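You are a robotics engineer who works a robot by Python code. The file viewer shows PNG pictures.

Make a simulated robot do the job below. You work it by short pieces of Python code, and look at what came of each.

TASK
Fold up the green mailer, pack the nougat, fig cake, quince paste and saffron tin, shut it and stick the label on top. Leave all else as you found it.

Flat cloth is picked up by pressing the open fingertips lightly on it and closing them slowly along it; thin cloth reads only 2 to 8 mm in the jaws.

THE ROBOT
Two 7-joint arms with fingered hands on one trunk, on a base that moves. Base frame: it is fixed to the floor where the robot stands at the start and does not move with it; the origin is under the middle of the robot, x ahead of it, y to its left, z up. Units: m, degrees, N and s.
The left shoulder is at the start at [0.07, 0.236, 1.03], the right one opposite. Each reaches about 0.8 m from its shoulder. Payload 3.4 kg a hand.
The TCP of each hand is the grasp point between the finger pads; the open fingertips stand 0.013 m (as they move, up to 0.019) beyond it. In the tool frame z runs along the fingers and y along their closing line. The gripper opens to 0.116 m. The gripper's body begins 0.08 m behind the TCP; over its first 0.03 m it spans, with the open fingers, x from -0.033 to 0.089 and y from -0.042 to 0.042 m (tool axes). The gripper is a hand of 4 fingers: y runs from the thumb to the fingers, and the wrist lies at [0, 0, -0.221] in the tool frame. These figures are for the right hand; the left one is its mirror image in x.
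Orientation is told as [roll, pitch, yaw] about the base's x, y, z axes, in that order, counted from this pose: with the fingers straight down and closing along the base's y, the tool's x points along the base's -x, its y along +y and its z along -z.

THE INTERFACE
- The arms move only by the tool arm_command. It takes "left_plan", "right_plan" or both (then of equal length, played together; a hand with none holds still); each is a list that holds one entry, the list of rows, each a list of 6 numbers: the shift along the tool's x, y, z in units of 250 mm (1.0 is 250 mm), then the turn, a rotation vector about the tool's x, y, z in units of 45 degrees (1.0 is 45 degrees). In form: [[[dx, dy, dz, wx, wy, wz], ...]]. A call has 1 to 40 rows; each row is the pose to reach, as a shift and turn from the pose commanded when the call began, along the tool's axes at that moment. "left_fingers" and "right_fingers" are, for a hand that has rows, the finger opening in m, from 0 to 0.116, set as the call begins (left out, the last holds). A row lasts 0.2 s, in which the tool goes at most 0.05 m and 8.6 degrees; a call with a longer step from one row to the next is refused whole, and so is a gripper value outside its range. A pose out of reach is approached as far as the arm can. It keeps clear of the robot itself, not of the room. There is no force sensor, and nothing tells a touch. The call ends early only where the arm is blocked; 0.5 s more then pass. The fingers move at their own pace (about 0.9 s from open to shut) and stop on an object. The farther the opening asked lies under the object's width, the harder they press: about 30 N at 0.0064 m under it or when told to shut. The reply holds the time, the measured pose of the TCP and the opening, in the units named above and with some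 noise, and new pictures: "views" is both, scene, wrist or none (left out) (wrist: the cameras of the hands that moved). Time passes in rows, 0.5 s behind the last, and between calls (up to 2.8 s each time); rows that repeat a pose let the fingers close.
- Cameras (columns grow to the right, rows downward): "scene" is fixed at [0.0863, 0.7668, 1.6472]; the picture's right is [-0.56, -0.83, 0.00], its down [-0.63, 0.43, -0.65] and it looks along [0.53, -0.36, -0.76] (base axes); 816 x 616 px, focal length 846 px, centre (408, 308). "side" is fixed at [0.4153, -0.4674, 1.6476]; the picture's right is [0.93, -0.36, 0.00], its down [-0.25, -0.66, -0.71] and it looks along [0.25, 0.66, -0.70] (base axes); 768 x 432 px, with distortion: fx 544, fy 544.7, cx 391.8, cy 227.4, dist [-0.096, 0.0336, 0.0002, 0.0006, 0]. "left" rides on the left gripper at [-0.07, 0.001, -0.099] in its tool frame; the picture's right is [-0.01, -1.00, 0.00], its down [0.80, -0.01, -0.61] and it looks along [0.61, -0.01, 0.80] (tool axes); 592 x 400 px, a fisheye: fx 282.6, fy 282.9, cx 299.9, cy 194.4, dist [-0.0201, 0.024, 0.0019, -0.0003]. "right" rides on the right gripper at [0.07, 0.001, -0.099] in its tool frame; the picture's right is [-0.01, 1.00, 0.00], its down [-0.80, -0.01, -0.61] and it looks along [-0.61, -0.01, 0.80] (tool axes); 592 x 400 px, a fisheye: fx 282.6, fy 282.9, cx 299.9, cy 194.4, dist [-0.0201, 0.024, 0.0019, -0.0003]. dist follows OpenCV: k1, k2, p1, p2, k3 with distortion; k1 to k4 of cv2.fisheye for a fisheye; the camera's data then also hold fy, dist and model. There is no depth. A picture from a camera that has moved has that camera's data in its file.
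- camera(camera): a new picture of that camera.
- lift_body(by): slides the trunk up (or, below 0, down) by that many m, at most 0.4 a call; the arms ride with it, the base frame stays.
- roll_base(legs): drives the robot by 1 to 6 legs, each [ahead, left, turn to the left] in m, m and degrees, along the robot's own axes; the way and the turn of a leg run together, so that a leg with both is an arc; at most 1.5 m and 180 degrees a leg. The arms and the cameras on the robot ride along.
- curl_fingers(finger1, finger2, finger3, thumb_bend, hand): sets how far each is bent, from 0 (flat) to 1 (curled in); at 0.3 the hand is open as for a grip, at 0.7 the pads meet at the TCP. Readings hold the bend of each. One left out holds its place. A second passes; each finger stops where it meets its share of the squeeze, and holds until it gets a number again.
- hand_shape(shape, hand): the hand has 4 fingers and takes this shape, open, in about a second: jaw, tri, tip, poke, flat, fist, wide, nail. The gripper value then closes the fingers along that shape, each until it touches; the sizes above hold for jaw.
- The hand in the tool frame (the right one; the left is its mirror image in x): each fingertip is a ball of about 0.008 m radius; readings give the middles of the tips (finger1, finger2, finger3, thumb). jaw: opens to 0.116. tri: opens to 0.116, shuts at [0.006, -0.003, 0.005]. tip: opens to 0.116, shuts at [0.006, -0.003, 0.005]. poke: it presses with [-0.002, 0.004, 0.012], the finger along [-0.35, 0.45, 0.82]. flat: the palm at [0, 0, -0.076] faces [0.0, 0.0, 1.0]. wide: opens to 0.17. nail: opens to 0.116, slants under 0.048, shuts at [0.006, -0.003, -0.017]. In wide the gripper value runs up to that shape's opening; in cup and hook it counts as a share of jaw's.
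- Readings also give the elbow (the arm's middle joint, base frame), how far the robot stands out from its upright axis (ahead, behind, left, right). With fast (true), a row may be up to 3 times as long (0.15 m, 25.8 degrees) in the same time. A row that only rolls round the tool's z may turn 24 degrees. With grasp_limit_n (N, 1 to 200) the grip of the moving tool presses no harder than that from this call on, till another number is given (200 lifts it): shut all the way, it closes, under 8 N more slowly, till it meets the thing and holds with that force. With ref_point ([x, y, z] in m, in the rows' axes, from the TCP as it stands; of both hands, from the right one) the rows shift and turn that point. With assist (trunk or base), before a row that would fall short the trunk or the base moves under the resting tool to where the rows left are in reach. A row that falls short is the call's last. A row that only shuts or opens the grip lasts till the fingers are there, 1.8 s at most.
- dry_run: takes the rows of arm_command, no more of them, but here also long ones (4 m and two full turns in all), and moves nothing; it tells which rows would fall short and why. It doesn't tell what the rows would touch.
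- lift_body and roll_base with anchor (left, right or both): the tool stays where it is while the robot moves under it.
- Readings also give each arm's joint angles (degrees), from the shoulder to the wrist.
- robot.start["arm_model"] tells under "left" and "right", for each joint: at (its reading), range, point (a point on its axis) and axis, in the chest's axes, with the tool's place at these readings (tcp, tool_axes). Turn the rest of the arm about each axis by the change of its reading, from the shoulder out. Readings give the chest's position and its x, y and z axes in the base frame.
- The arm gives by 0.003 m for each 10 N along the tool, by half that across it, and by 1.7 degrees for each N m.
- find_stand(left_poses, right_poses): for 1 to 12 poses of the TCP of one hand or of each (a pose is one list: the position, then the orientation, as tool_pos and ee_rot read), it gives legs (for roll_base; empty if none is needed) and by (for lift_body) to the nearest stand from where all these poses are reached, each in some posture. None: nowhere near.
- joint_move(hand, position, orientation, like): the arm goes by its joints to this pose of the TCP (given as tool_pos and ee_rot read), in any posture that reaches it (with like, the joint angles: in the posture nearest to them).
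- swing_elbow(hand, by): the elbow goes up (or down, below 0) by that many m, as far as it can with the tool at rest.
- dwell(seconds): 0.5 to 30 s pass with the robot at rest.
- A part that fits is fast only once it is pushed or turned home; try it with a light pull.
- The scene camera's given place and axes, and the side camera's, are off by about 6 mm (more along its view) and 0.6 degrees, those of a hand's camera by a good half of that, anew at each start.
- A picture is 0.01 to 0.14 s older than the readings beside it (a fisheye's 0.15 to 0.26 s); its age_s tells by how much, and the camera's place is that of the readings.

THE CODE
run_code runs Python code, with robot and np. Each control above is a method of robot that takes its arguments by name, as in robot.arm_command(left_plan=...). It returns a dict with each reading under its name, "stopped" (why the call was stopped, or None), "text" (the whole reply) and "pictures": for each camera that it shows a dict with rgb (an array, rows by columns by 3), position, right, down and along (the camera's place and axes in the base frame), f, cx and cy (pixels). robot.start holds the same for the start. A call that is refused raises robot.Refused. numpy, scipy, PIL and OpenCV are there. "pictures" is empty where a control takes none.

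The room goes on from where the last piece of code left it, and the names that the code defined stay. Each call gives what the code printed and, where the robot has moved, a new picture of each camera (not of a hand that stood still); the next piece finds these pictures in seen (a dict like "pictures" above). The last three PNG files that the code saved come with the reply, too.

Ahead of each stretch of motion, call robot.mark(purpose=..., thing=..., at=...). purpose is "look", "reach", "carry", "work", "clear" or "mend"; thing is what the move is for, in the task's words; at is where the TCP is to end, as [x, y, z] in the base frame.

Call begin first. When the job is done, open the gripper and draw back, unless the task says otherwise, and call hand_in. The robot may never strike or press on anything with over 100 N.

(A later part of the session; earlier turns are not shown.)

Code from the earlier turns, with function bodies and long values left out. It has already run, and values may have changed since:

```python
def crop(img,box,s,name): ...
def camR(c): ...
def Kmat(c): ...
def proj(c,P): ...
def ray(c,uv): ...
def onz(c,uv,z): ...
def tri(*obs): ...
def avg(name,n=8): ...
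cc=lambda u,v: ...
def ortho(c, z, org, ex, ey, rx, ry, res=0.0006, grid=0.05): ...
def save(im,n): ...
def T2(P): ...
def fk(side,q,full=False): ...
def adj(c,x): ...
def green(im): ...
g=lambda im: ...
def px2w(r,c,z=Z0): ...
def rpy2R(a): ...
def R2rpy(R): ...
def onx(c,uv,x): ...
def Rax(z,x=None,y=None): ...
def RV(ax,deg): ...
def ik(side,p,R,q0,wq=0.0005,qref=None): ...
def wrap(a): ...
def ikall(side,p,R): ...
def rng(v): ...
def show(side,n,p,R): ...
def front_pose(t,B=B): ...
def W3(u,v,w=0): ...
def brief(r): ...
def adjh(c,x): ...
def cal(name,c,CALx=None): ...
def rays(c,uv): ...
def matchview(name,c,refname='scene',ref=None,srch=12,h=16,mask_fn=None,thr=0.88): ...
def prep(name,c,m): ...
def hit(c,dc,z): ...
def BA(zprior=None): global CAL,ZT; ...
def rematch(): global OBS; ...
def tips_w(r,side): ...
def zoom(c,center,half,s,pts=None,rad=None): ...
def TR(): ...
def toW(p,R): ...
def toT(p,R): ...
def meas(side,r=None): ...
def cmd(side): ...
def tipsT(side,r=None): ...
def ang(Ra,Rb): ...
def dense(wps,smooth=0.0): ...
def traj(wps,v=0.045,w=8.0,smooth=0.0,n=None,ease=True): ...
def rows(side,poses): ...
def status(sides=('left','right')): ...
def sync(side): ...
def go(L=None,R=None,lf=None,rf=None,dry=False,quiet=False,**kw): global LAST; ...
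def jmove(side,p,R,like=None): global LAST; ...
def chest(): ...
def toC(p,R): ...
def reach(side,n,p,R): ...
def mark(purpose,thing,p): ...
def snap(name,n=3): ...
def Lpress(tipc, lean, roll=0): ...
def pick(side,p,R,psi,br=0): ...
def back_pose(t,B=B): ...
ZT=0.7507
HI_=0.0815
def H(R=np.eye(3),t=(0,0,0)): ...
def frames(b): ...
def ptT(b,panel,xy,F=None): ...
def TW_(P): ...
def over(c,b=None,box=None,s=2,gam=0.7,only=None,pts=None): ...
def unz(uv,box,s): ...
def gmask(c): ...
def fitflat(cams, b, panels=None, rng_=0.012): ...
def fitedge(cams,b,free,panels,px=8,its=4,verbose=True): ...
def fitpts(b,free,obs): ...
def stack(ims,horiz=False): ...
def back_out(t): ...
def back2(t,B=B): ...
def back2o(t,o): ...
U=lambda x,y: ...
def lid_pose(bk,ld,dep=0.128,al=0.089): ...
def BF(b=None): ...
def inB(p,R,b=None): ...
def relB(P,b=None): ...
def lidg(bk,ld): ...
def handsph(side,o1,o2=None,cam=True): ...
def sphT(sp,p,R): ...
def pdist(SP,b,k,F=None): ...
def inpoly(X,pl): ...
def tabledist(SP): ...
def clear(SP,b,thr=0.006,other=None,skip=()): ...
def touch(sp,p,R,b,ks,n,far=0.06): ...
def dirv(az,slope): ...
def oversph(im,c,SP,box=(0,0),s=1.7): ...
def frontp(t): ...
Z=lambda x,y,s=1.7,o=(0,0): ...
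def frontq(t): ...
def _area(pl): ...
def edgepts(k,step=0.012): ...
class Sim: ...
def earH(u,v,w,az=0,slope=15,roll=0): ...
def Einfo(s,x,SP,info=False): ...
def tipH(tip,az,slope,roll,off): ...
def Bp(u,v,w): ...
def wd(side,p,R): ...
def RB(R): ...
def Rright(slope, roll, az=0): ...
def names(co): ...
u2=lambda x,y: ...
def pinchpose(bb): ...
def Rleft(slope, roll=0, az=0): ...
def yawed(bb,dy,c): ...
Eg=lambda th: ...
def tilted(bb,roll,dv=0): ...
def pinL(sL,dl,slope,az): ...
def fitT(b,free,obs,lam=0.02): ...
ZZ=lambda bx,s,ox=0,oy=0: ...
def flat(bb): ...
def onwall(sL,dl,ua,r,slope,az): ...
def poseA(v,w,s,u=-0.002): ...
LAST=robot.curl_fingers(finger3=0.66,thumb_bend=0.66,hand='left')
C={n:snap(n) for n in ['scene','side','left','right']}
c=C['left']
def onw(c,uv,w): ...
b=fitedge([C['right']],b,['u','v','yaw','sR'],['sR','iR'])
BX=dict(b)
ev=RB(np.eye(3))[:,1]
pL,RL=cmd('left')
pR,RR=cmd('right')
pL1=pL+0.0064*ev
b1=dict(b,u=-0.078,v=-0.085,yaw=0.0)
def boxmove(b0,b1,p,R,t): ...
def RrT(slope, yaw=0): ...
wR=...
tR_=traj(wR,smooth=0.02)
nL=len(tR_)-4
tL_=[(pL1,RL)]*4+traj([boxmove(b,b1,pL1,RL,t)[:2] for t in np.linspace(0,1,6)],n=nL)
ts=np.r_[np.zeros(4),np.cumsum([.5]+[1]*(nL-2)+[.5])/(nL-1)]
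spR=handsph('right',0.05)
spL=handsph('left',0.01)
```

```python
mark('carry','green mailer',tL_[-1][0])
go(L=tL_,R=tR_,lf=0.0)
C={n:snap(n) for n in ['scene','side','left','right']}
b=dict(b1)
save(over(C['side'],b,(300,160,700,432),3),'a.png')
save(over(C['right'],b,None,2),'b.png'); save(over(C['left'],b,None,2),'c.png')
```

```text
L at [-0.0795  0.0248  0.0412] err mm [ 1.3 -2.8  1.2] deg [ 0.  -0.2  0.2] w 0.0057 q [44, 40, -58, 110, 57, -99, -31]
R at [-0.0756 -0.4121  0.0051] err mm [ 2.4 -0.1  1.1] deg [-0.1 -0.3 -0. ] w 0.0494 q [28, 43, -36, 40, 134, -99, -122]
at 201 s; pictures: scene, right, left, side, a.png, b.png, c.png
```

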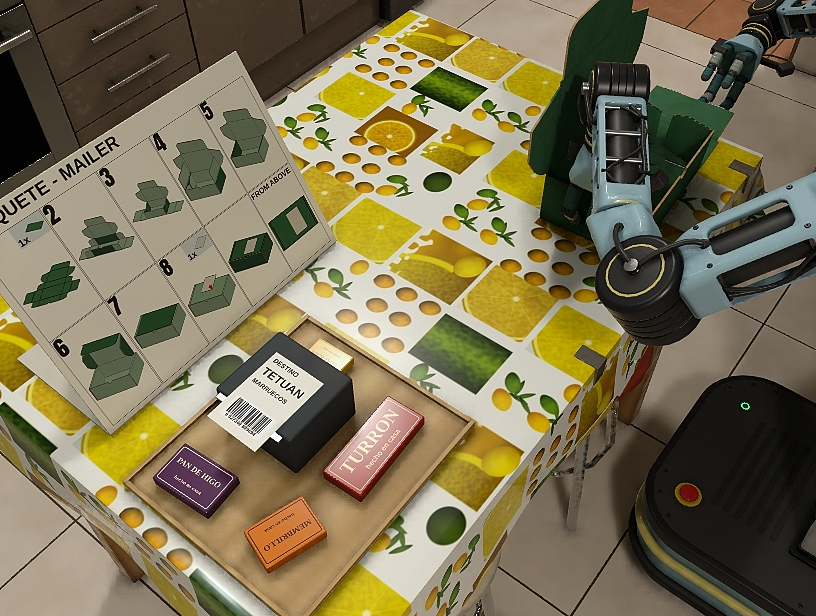

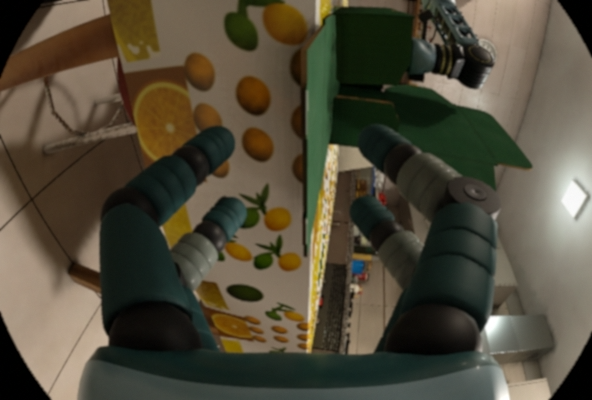

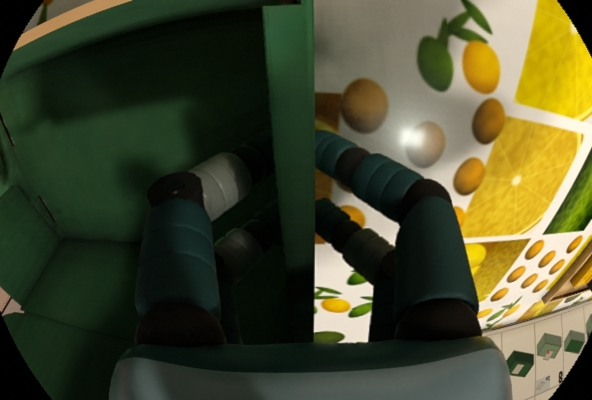

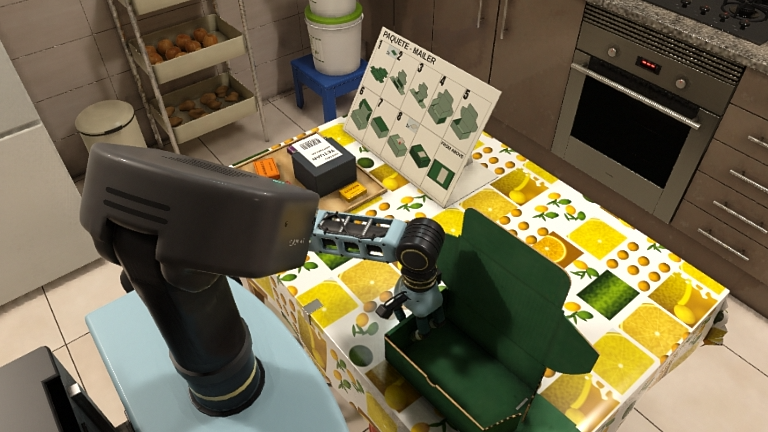

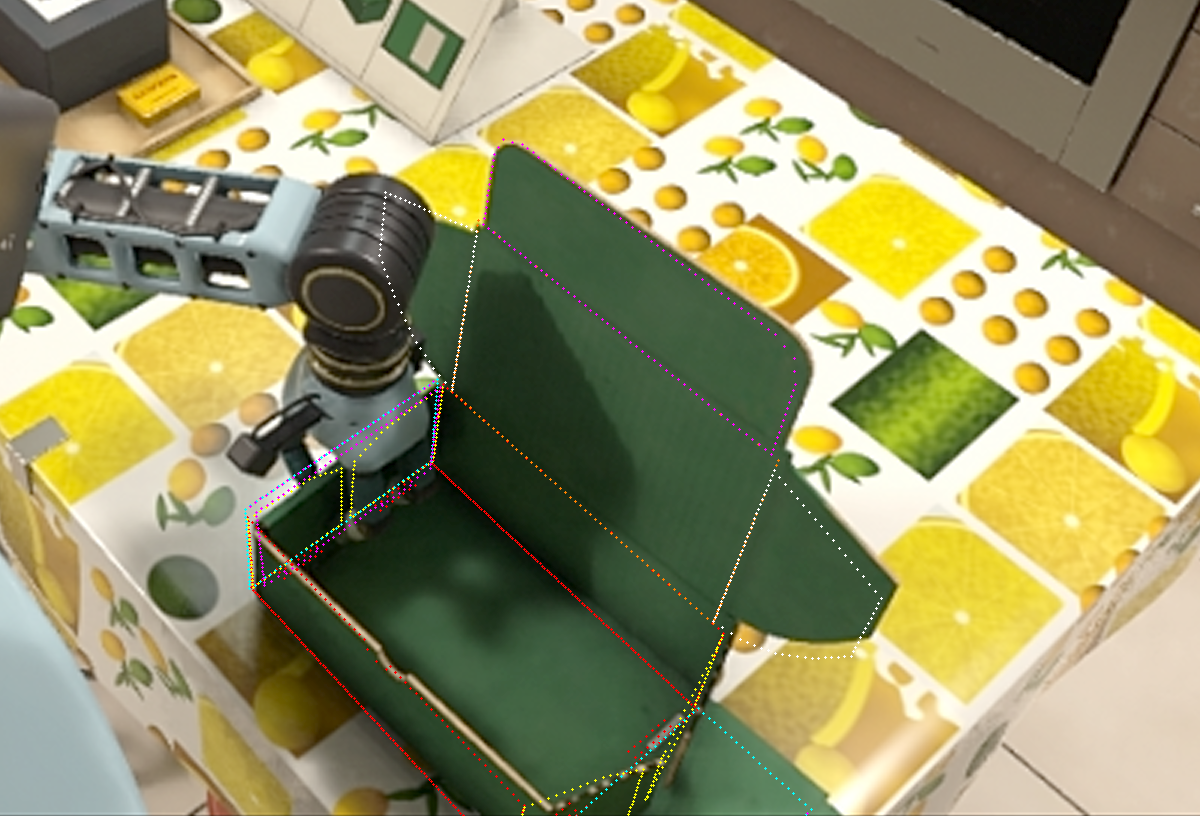

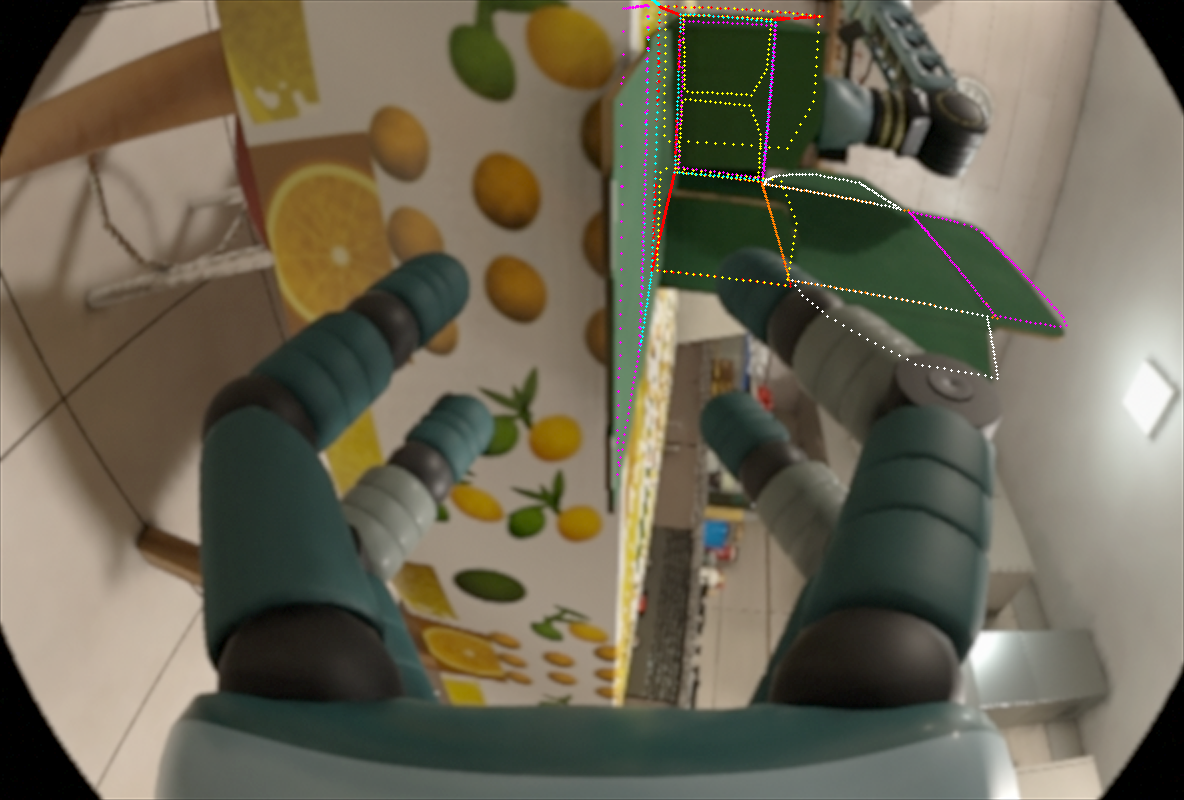

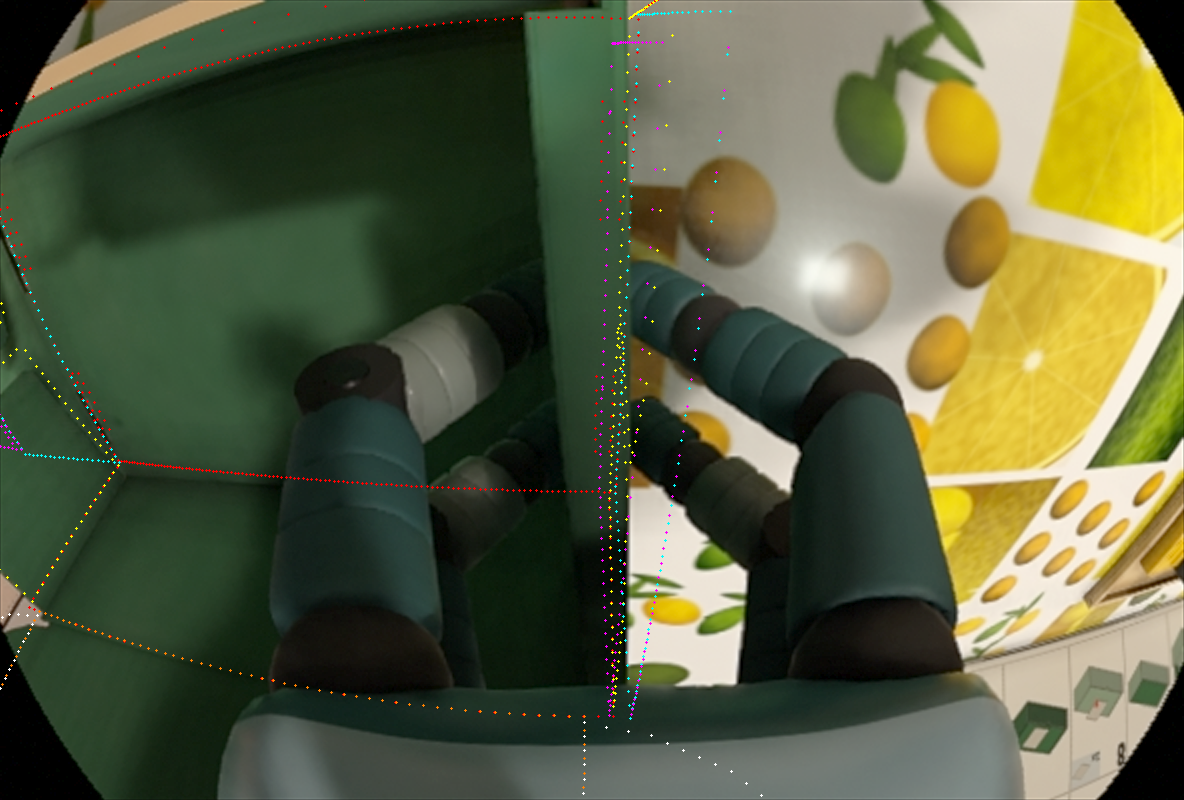

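```python
b=dict(b,yaw=2.5,u=-0.073)
b=fitedge([C['side'],C['right'],C['scene']],b,['u','v','yaw','back','sR'],['sR','iR','tuck','wR','wL','front'],px=6)
b=fitT(b,['efR','ebR'],[(C['right'],'efR',(-0.035,0.073),u2(735,168)),(C['right'],'ebR',(0.035,0.073),u2(735,200))])
save(over(C['side'],b,(360,280,620,432),4),'a.png')
save(stack([over(C['right'],None,(280,0,560,270),3),over(C['right'],b,(280,0,560,270),3)],True),'b.png'); save(over(C['scene'],b,(500,0,800,260),3),'c.png')
```

```text
{'u': -0.0738, 'v': -0.091, 'yaw': 3.3, 'back': 89.2, 'sR': 1.8} n 145 mad px 0.69
{'efR': -115.9, 'ebR': -109.1} res [-4.1 -0.2 -7.2 -0.1]
at 201 s; pictures: a.png, b.png, c.png
```

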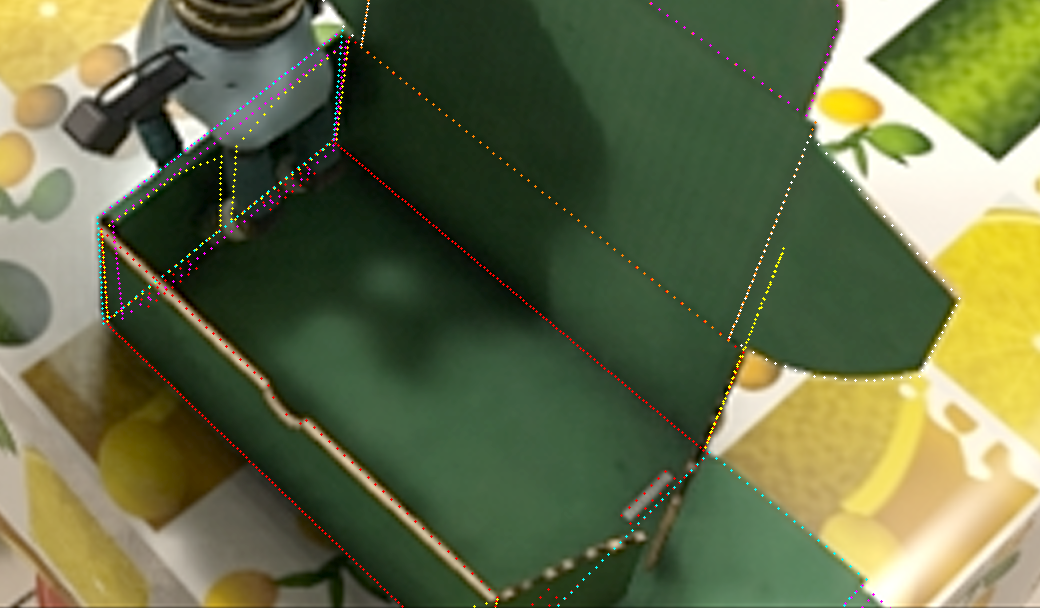

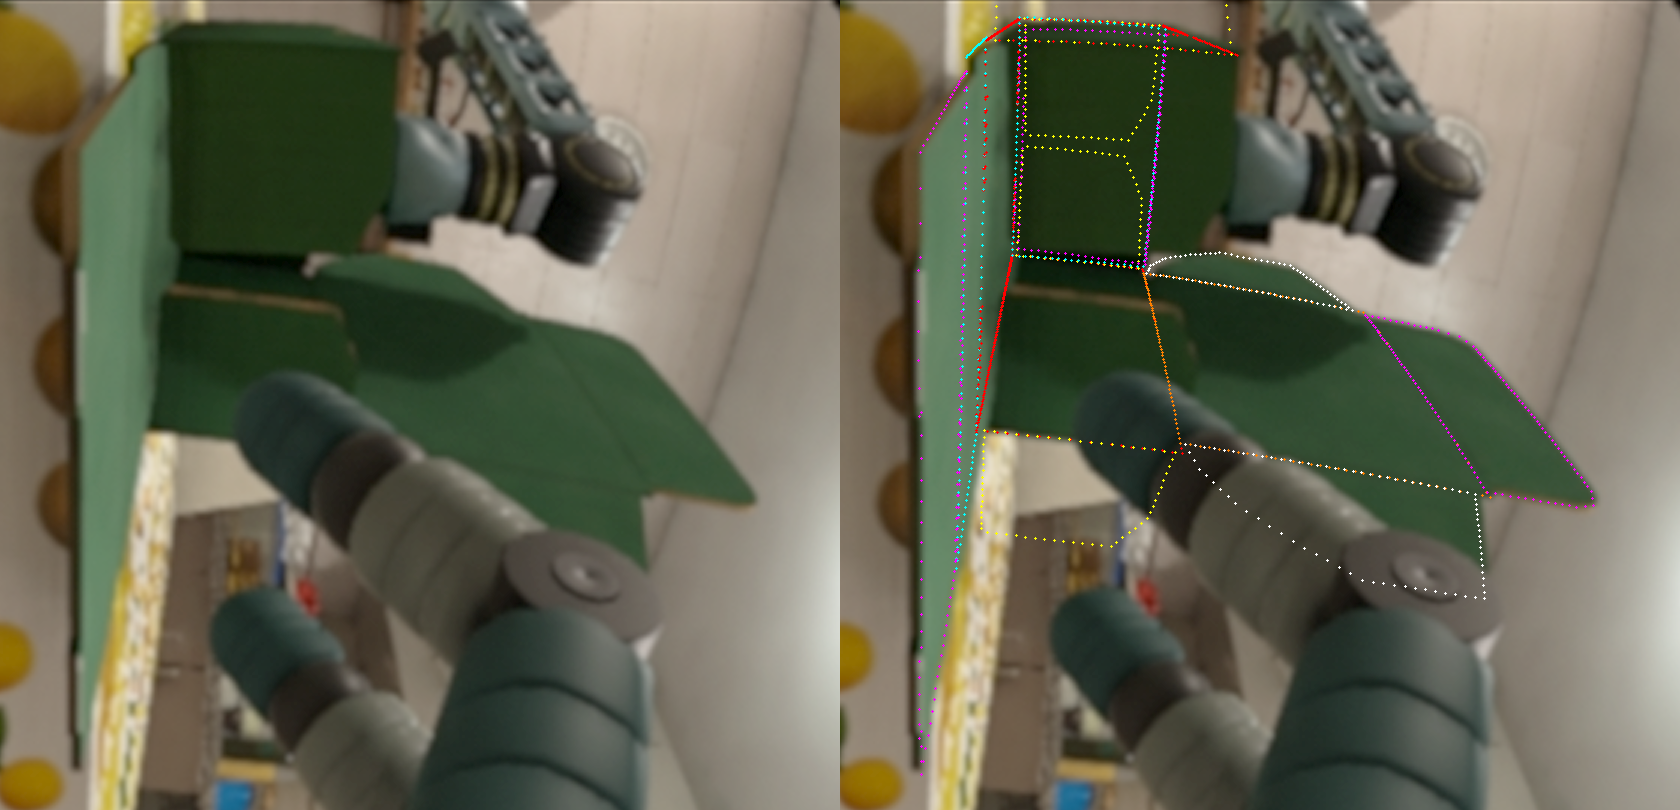

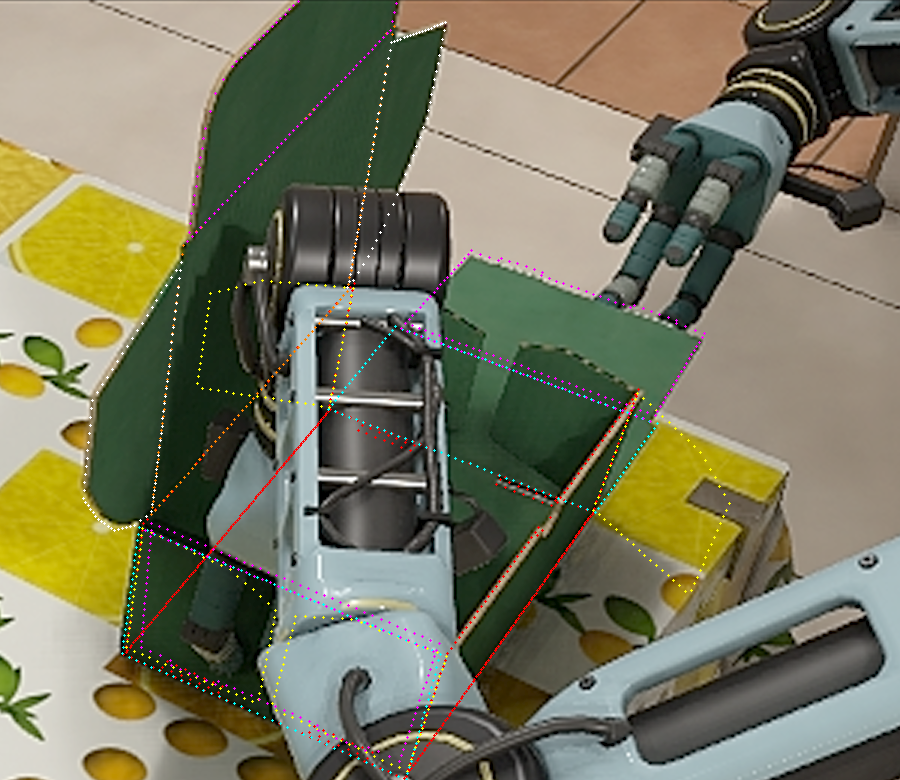

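```python
b.update(efR=72,ebR=72)
zs=ZZ((360,280),4); zc=ZZ((500,0),3)
b=fitT(b,['efR','ebR'],[(C['side'],'efR',(-0.065,0.073),zs(643,536)),(C['side'],'ebR',(0.065,0.073),zs(650,567)),(C['scene'],'efR',(-0.065,0.073),zc(519,345)),(C['scene'],'ebR',(0.065,0.073),zc(486,333))])
BX=dict(b); eu=RB(np.eye(3))[:,0]; ev=RB(np.eye(3))[:,1]
print(relB(meas('left')[0]),relB(meas('right')[0]))
for k,xy in [('efR',(-0.065,0.073)),('ebR',(0.065,0.073)),('iR',(0,-HI_))]:
    xy=(xy[0],-abs(xy[1])); print(k,relB(ptT(b,k,xy)[0]).round(4))
save(over(C['side'],b,(360,280,620,432),4),'a.png')
```

```text
{'efR': -106.8, 'ebR': -106.2} res [  1.   -0.1   5.  -14.1  -0.7   0.    0.3   1.5]
[0.0009 0.1159 0.0412] [-0.0202 -0.3205  0.0051]
efR [-0.1486 -0.0939  0.0635]
ebR [ 0.1475 -0.0947  0.0651]
iR [ 0.     -0.2896  0.0063]
at 201 s; pictures: a.png
```

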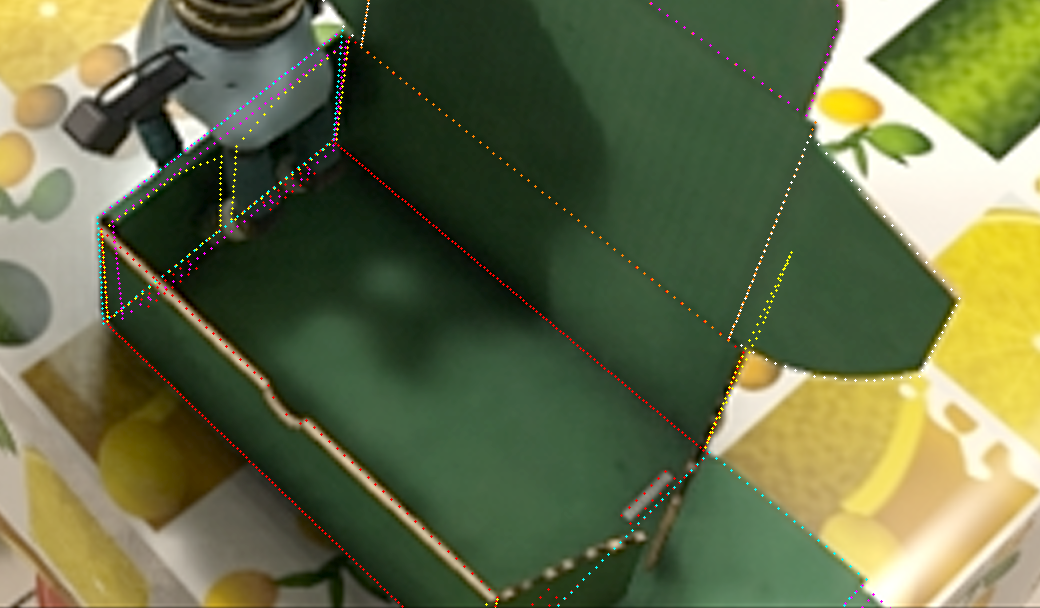

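```python
b.update(efR=73,ebR=74); BX=dict(b)
pL,RL=cmd('left'); pR,RR=cmd('right')
RLv=Rleft(90)
def Rr(slope): return RB(RrT(slope))
wL=[(pL,RL),(pL+[0,0,0.068],RL),(Bp(0,-0.131,0.106),RLv),(Bp(0,-0.131,0.056),RLv)]
tL_=[(pL,RL)]+traj(wL,smooth=0.009,v=0.04)
tR_=traj([(pR,RR),(Bp(0,-0.30,0.005),Rr(10)),(Bp(0,-0.272,0.005),Rr(10))],n=len(tL_),smooth=0.01)
spL=handsph('left',0.05)
for (p,R),(pr,Rr_) in zip(tL_,tR_):
    print(relB(p).round(3),round(wd('left',p,R),3),clear(sphT(spL,p,R),b,0.010,sphT(spR,pr,Rr_)),clear(sphT(spR,pr,Rr_),b,0.01))
r=go(L=tL_,R=tR_,dry=True)
```

```text
[-0.     0.119  0.04 ] 0.379 {} {}
[-0.     0.119  0.06 ] 0.374 {} {}
[-0.     0.118  0.099] 0.365 {} {}
[-0.     0.082  0.108] 0.376 {'sL': (8.1, 48), 'tL': (7.6, 32), 'iL': (7.6, 32)} {}
[-0.     0.043  0.107] 0.393 {} {}
[-0.     0.003  0.107] 0.414 {} {}
[-0.    -0.037  0.107] 0.436 {} {}
[-0.    -0.076  0.106] 0.461 {} {}
[-0.    -0.116  0.106] 0.489 {} {}
[-0.    -0.131  0.076] 0.503 {} {}
[-0.    -0.131  0.056] 0.507 {} {}
every row is in reach
left fingertips at the last pose, as now bent (base frame): [[0.747, -0.181, 0.802], [0.782, -0.166, 0.802], [0.775, -0.148, 0.802], [0.741, -0.164, 0.803]]
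right fingertips at the last pose, as now bent (base frame): [[0.789, -0.293, 0.787], [0.824, -0.278, 0.787], [0.829, -0.289, 0.722], [0.793, -0.303, 0.722]]
at 201 s; pictures: scene, side
```

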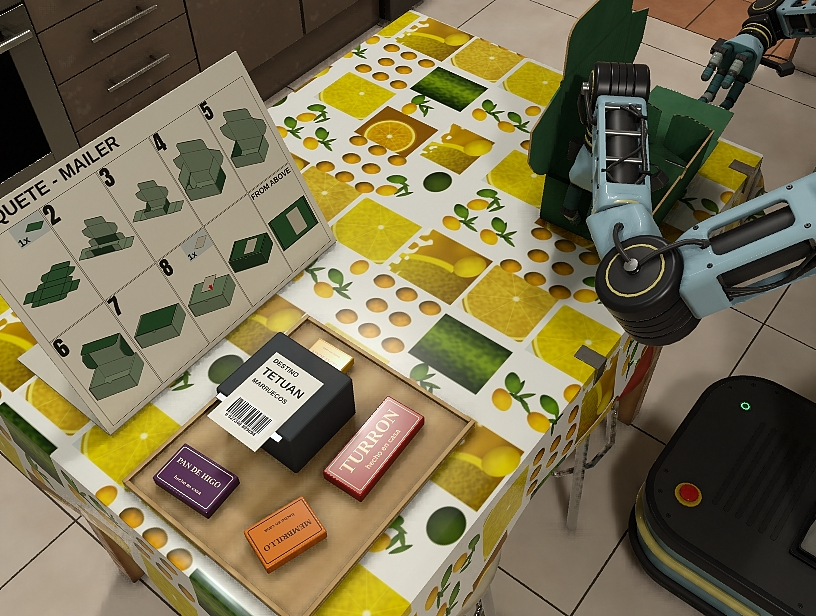

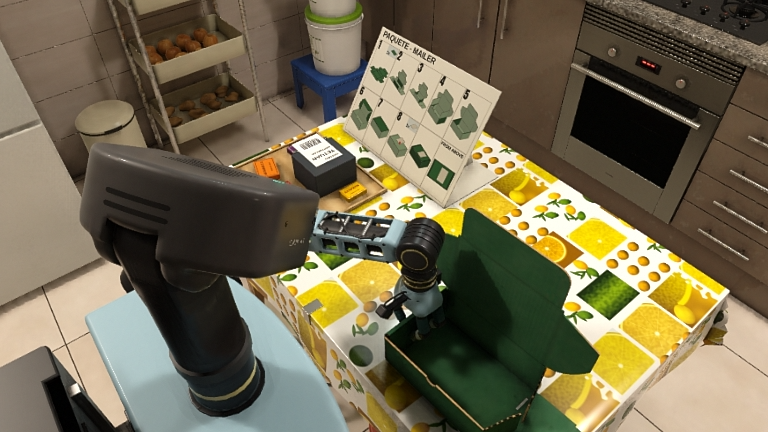

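```python
wL=[(pL,RL),(pL+[0,0,0.075],RL),(Bp(0,-0.131,0.108),RLv),(Bp(0,-0.131,0.056),RLv)]
tL_=[(pL+[0,-0.001,0.001],RL)]+traj(wL,smooth=0.010,v=0.036)
tR_=traj([(pR,RR),(Bp(0,-0.30,0.005),Rr(10)),(Bp(0,-0.272,0.005),Rr(10))],n=len(tL_),smooth=0.01)
mark('reach','green mailer right ears and side wall',tL_[-1][0])
go(L=tL_,R=tR_,lf=0.05)
C={n:snap(n) for n in ['scene','side','left','right']}
save(over(C['right'],b,None,2),'b.png'); save(over(C['left'],b,None,2),'c.png')
```

```text
L at [-0.0655 -0.2227  0.0566] err mm [ 0.8 -1.   0.6] deg [ 0.5 -0.2 -0.2] w 0.0496 q [66, -5, -79, 70, 62, -94, -14]
R at [-0.0563 -0.3628  0.0043] err mm [ 2.  -0.2 -0.7] deg [-0.1 -0.3  0.1] w 0.0494 q [30, 38, -38, 42, 130, -96, -119]
at 204 s; pictures: scene, right, left, side, b.png, c.png
```

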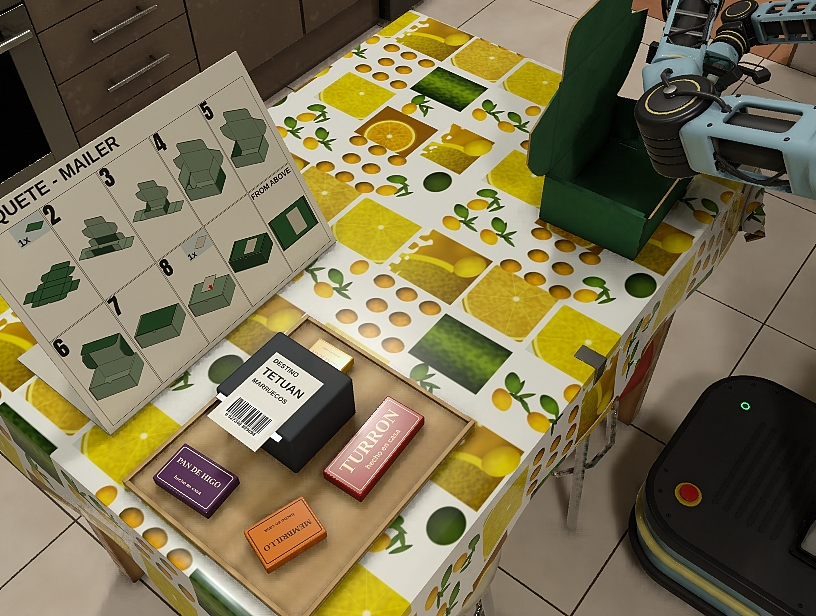

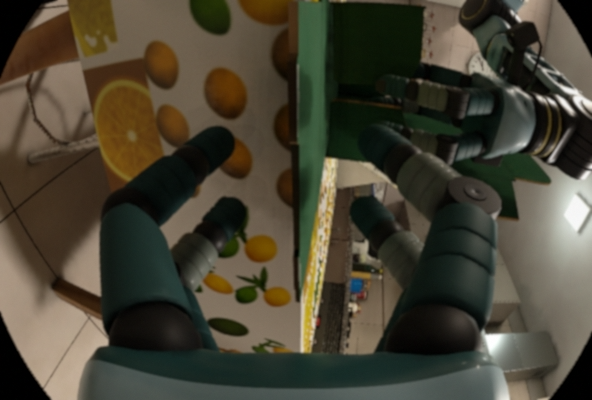

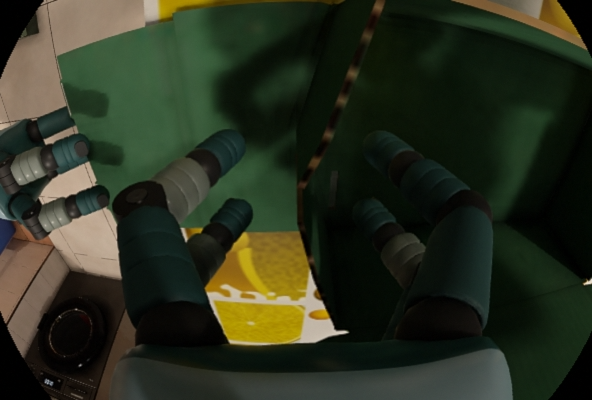

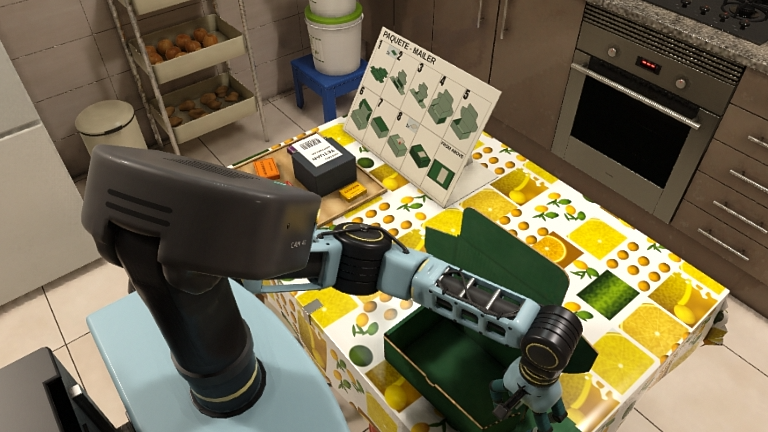

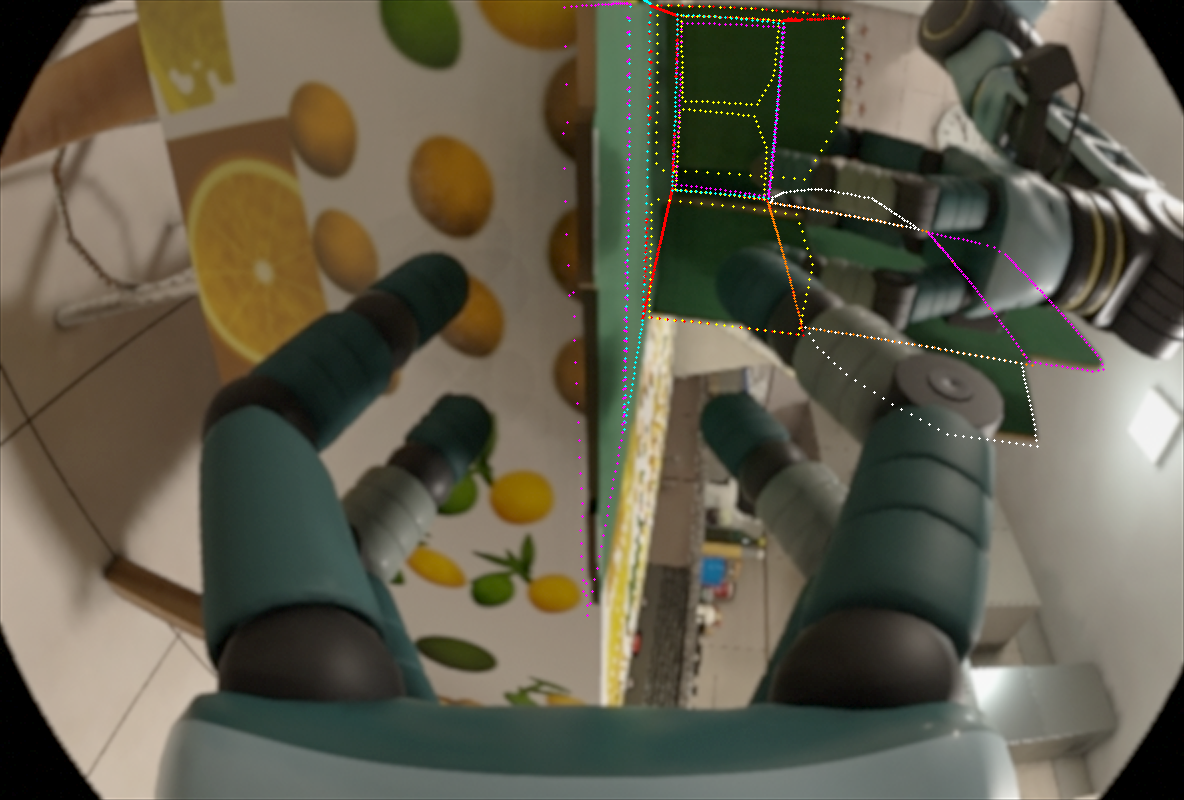

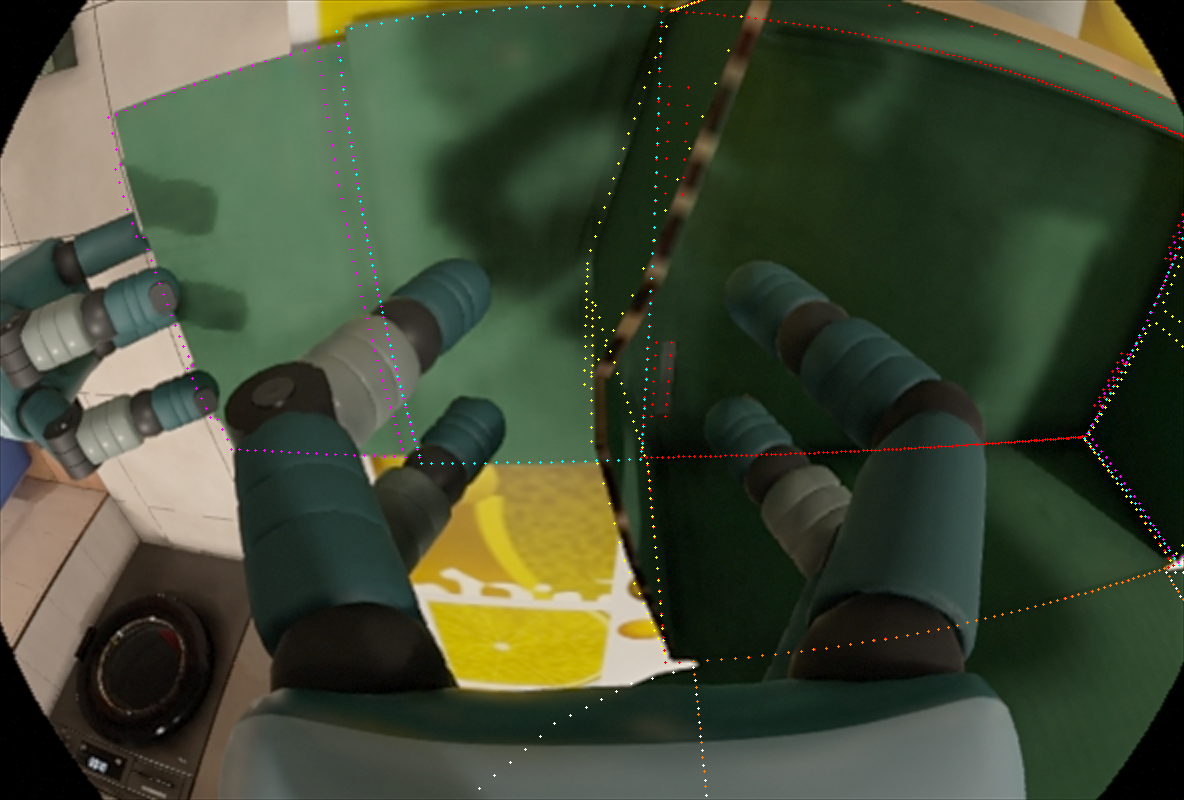

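```python
b=fitedge([C['left'],C['side'],C['scene']],b,['u','v','yaw','sR'],['sR','iR','tuck','wL','front','sL'],px=6)
BXo=dict(BX)
pR,RR=cmd('right'); pL,RL=cmd('left')
BX=dict(b); eu=RB(np.eye(3))[:,0]; ev=RB(np.eye(3))[:,1]
Fi=frames(b)['iR']; loc=Fi[:3,:3].T@(meas('right')[0]-Fi[:3,3]); print('pinch in iR',loc.round(4), relB(pL))
pL2=pL+ev*(-0.1135-relB(pL)[1])
spLc=handsph('left',0.002); spRc=handsph('right',0.002)
def arcR(t,th1=50,be=12):
    bb=dict(b,efR=90,ebR=90,sR=b['sR']+t*(th1-b['sR']),tR=be*min(1,t*2)/2,iR=be*min(1,t*2)/2)
    return bb,ptT(bb,'iR',(0,loc[1]))[0]
p00=arcR(0)[1]; off=pR-p00; off[2]=0
for t in np.linspace(0,1,6):
    bb,p=arcR(t); p=p+off; R=Rr(10+t*22)
    print(round(bb['sR']),relB(p).round(3),round(wd('right',p,R),3),clear(sphT(spLc,pL2,RL),bb,0.012,sphT(spRc,p,R),skip=('efR','ebR')),clear(sphT(spRc,p,R),bb,0.004))
```

```text
{'u': -0.0744, 'v': -0.0883, 'yaw': 3.1, 'sR': 2.0} n 126 mad px 0.50
pinch in iR [ 0.003  -0.0668 -0.0023] [ 0.0007 -0.1337  0.056 ]
2 [ 0.001 -0.275  0.007] 0.557 {} {'iR': (-3.2, 16)}
12 [ 0.001 -0.27   0.038] 0.525 {} {'iR': (-2.8, 48)}
21 [ 0.001 -0.259  0.069] 0.494 {} {'iR': (-3.7, 48)}
31 [ 0.001 -0.244  0.094] 0.466 {} {'iR': (-4.5, 32)}
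40 [ 0.001 -0.227  0.113] 0.442 {} {'iR': (-5.1, 32)}
50 [ 0.001 -0.206  0.13 ] 0.42 {} {'iR': (-5.7, 32)}
at 204 s; pictures: none, as the robot has not moved
```

```python
wR=[(arcR(t,56)[1]+off,Rr(10+t*26)) for t in np.linspace(0,1,12)]
bb=arcR(1,56)[0]; print(clear(sphT(spLc,pL2,RL),bb,0.02,sphT(spRc,*wR[-1]),skip=('efR','ebR')))
tR_=[wR[0]]*5+traj(wR,v=0.018)
tL_=[(pL,RL)]*3+traj([(pL,RL),(pL2,RL)],n=2)
mark('work','green mailer right side wall',wR[-1][0])
go(L=tL_,R=tR_,lf=0.0,rf=0.0)
b=dict(bb)
C={n:snap(n) for n in ['scene','side','left','right']}
save(over(C['right'],b,None,2),'b.png'); save(over(C['left'],b,None,2),'c.png')
```

```text
{'sR': (10.8, 24), 'tR': (9.1, 24), 'iR': (8.6, 24), 'hand': (21.8, 70, 0)}
L at [-0.0665 -0.2004  0.0543] err mm [ 1.   1.3 -1.7] deg [ 0.5 -0.2 -0.2] w 0.0001 q [65, 0, -79, 76, 62, -94, -14]
R at [-0.0632 -0.2833  0.1419] err mm [-0.4 -3.   3.2] deg [-0.1 -0.3 -0.1] w 0.0 q [35, 61, -41, 102, 116, -70, -72]
at 207 s; pictures: scene, right, left, side, b.png, c.png
```

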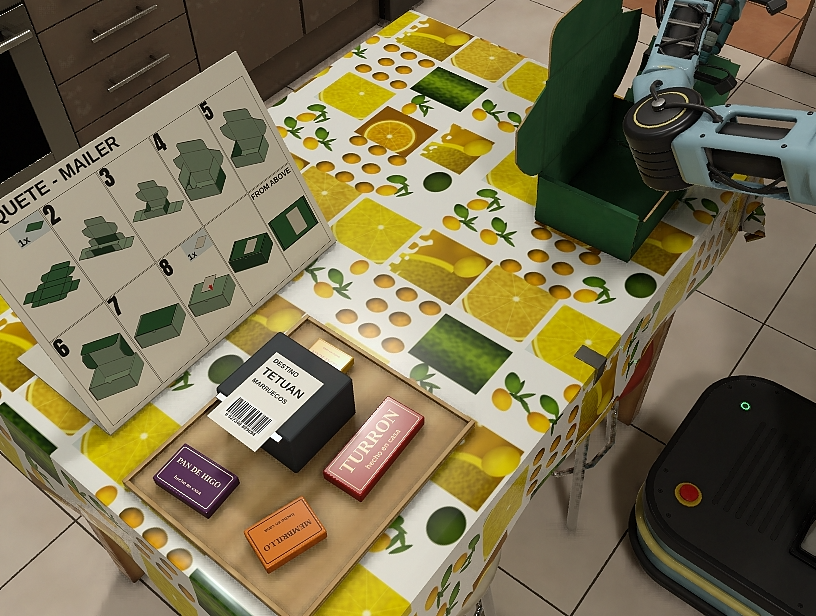

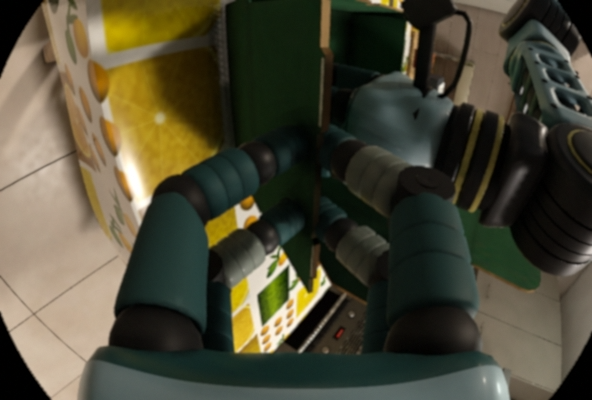

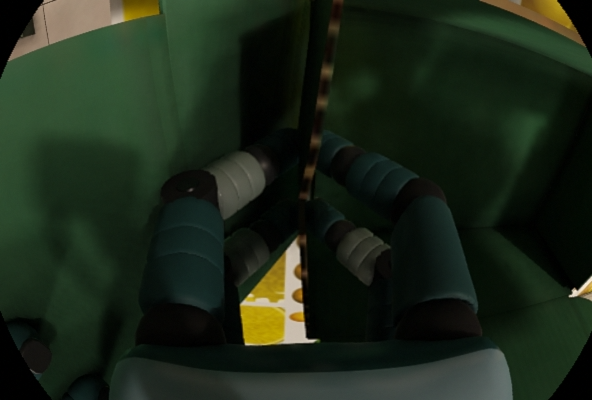

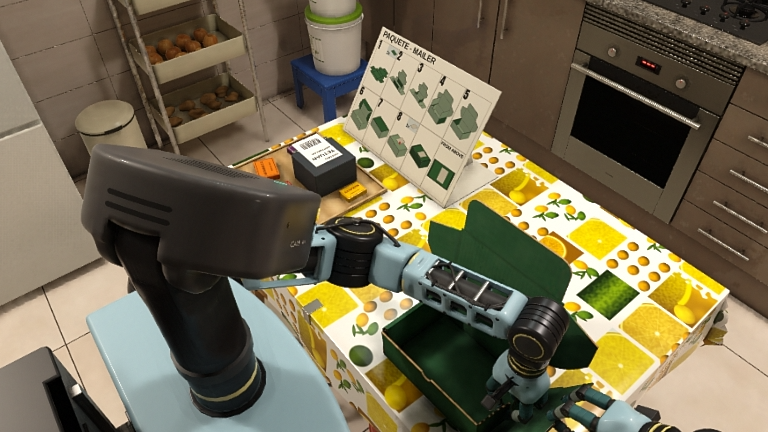

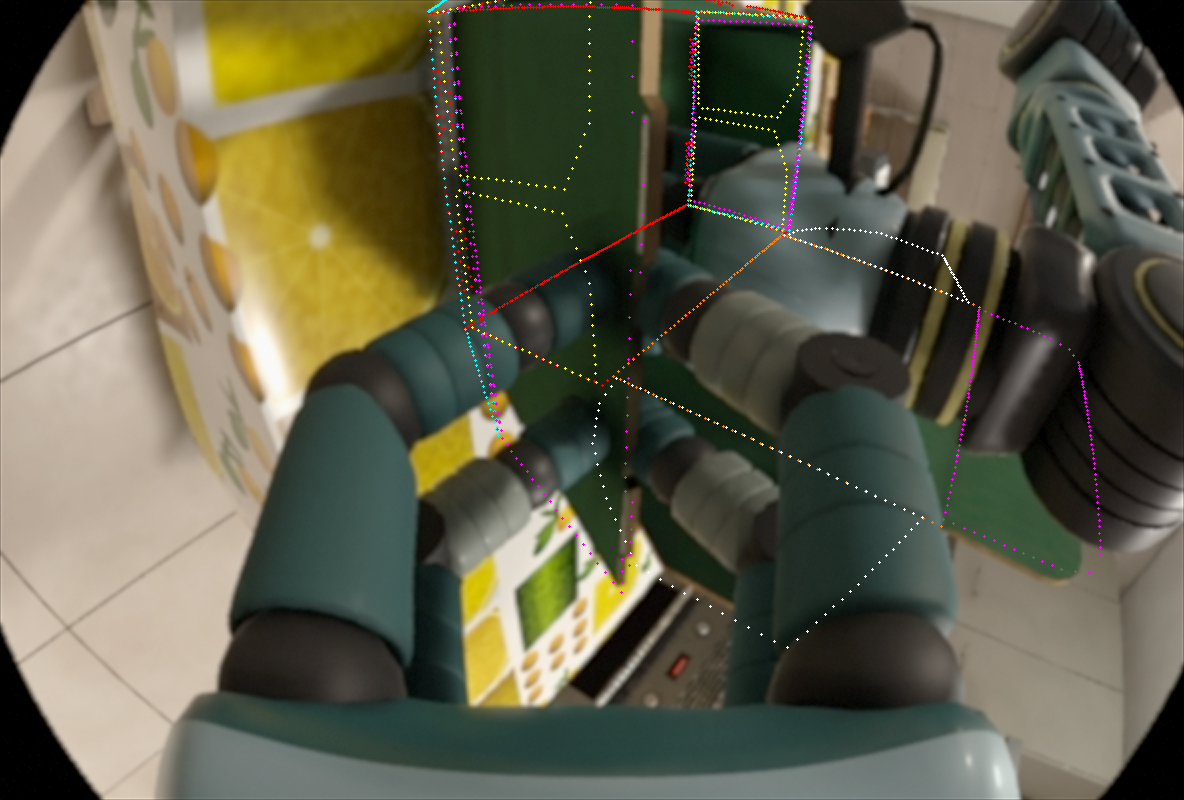

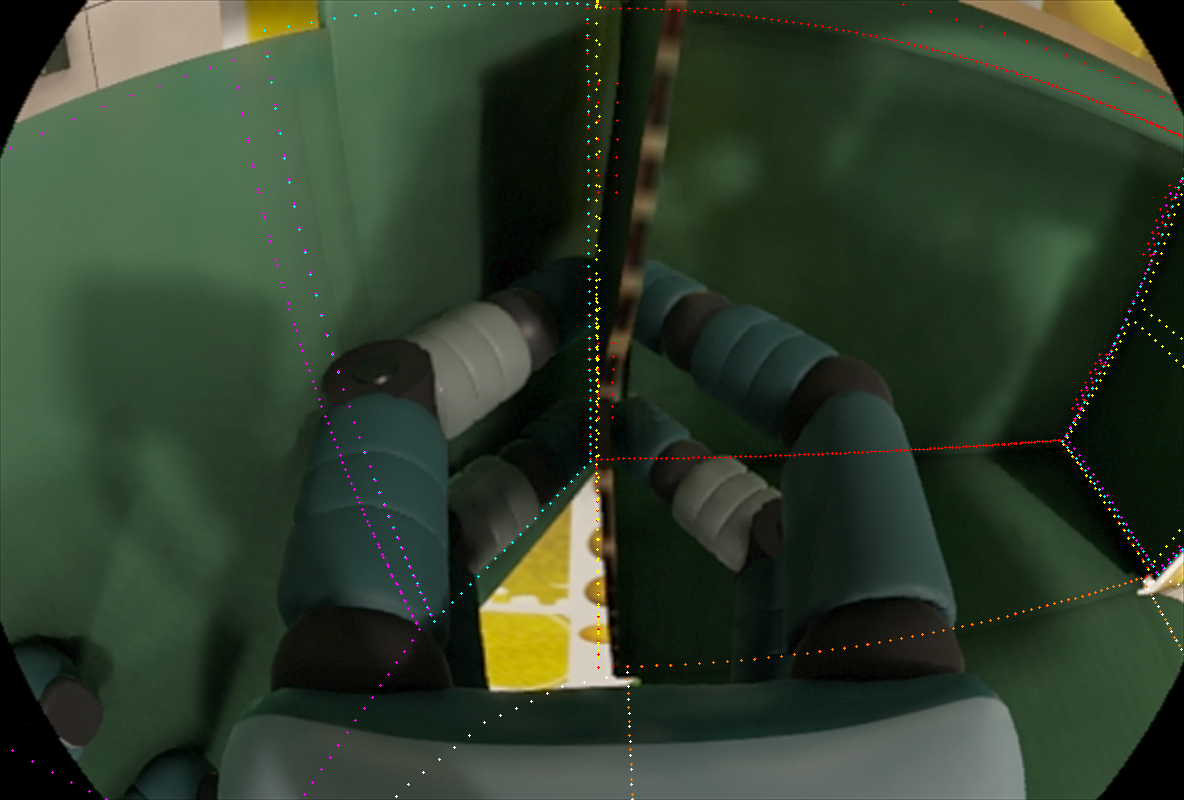

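```python
b=dict(b,v=b['v']+0.008,roll=-2,w=0.005)
b=fitedge([C['side'],C['scene'],C['right']],b,['u','v','yaw','roll','w','back'],['tuck','wL','wR','front','sL','lid'],px=7)
save(over(C['side'],b,(360,180,640,432),3.5),'a.png'); save(over(C['scene'],b,(500,0,800,280),3),'b.png')
save(over(C['left'],b,None,2),'c.png')
print(LAST['right_fingertips'],LAST['left_fingertips'])
```

```text
{'u': -0.0708, 'v': -0.0782, 'yaw': 2.0, 'roll': -0.2, 'w': 0.0036, 'back': 86.7} n 64 mad px 0.25
[[0.0195, 0.0096, 0.0056], [-0.0193, 0.0096, 0.0046], [-0.019, -0.0023, 0.0022], [0.0204, -0.0021, 0.0019]] [[-0.0198, 0.0063, 0.0046], [0.0187, 0.0071, 0.0034], [0.0188, -0.0052, 0.0048], [-0.018, -0.0052, 0.0039]]
at 207 s; pictures: a.png, b.png, c.png
```

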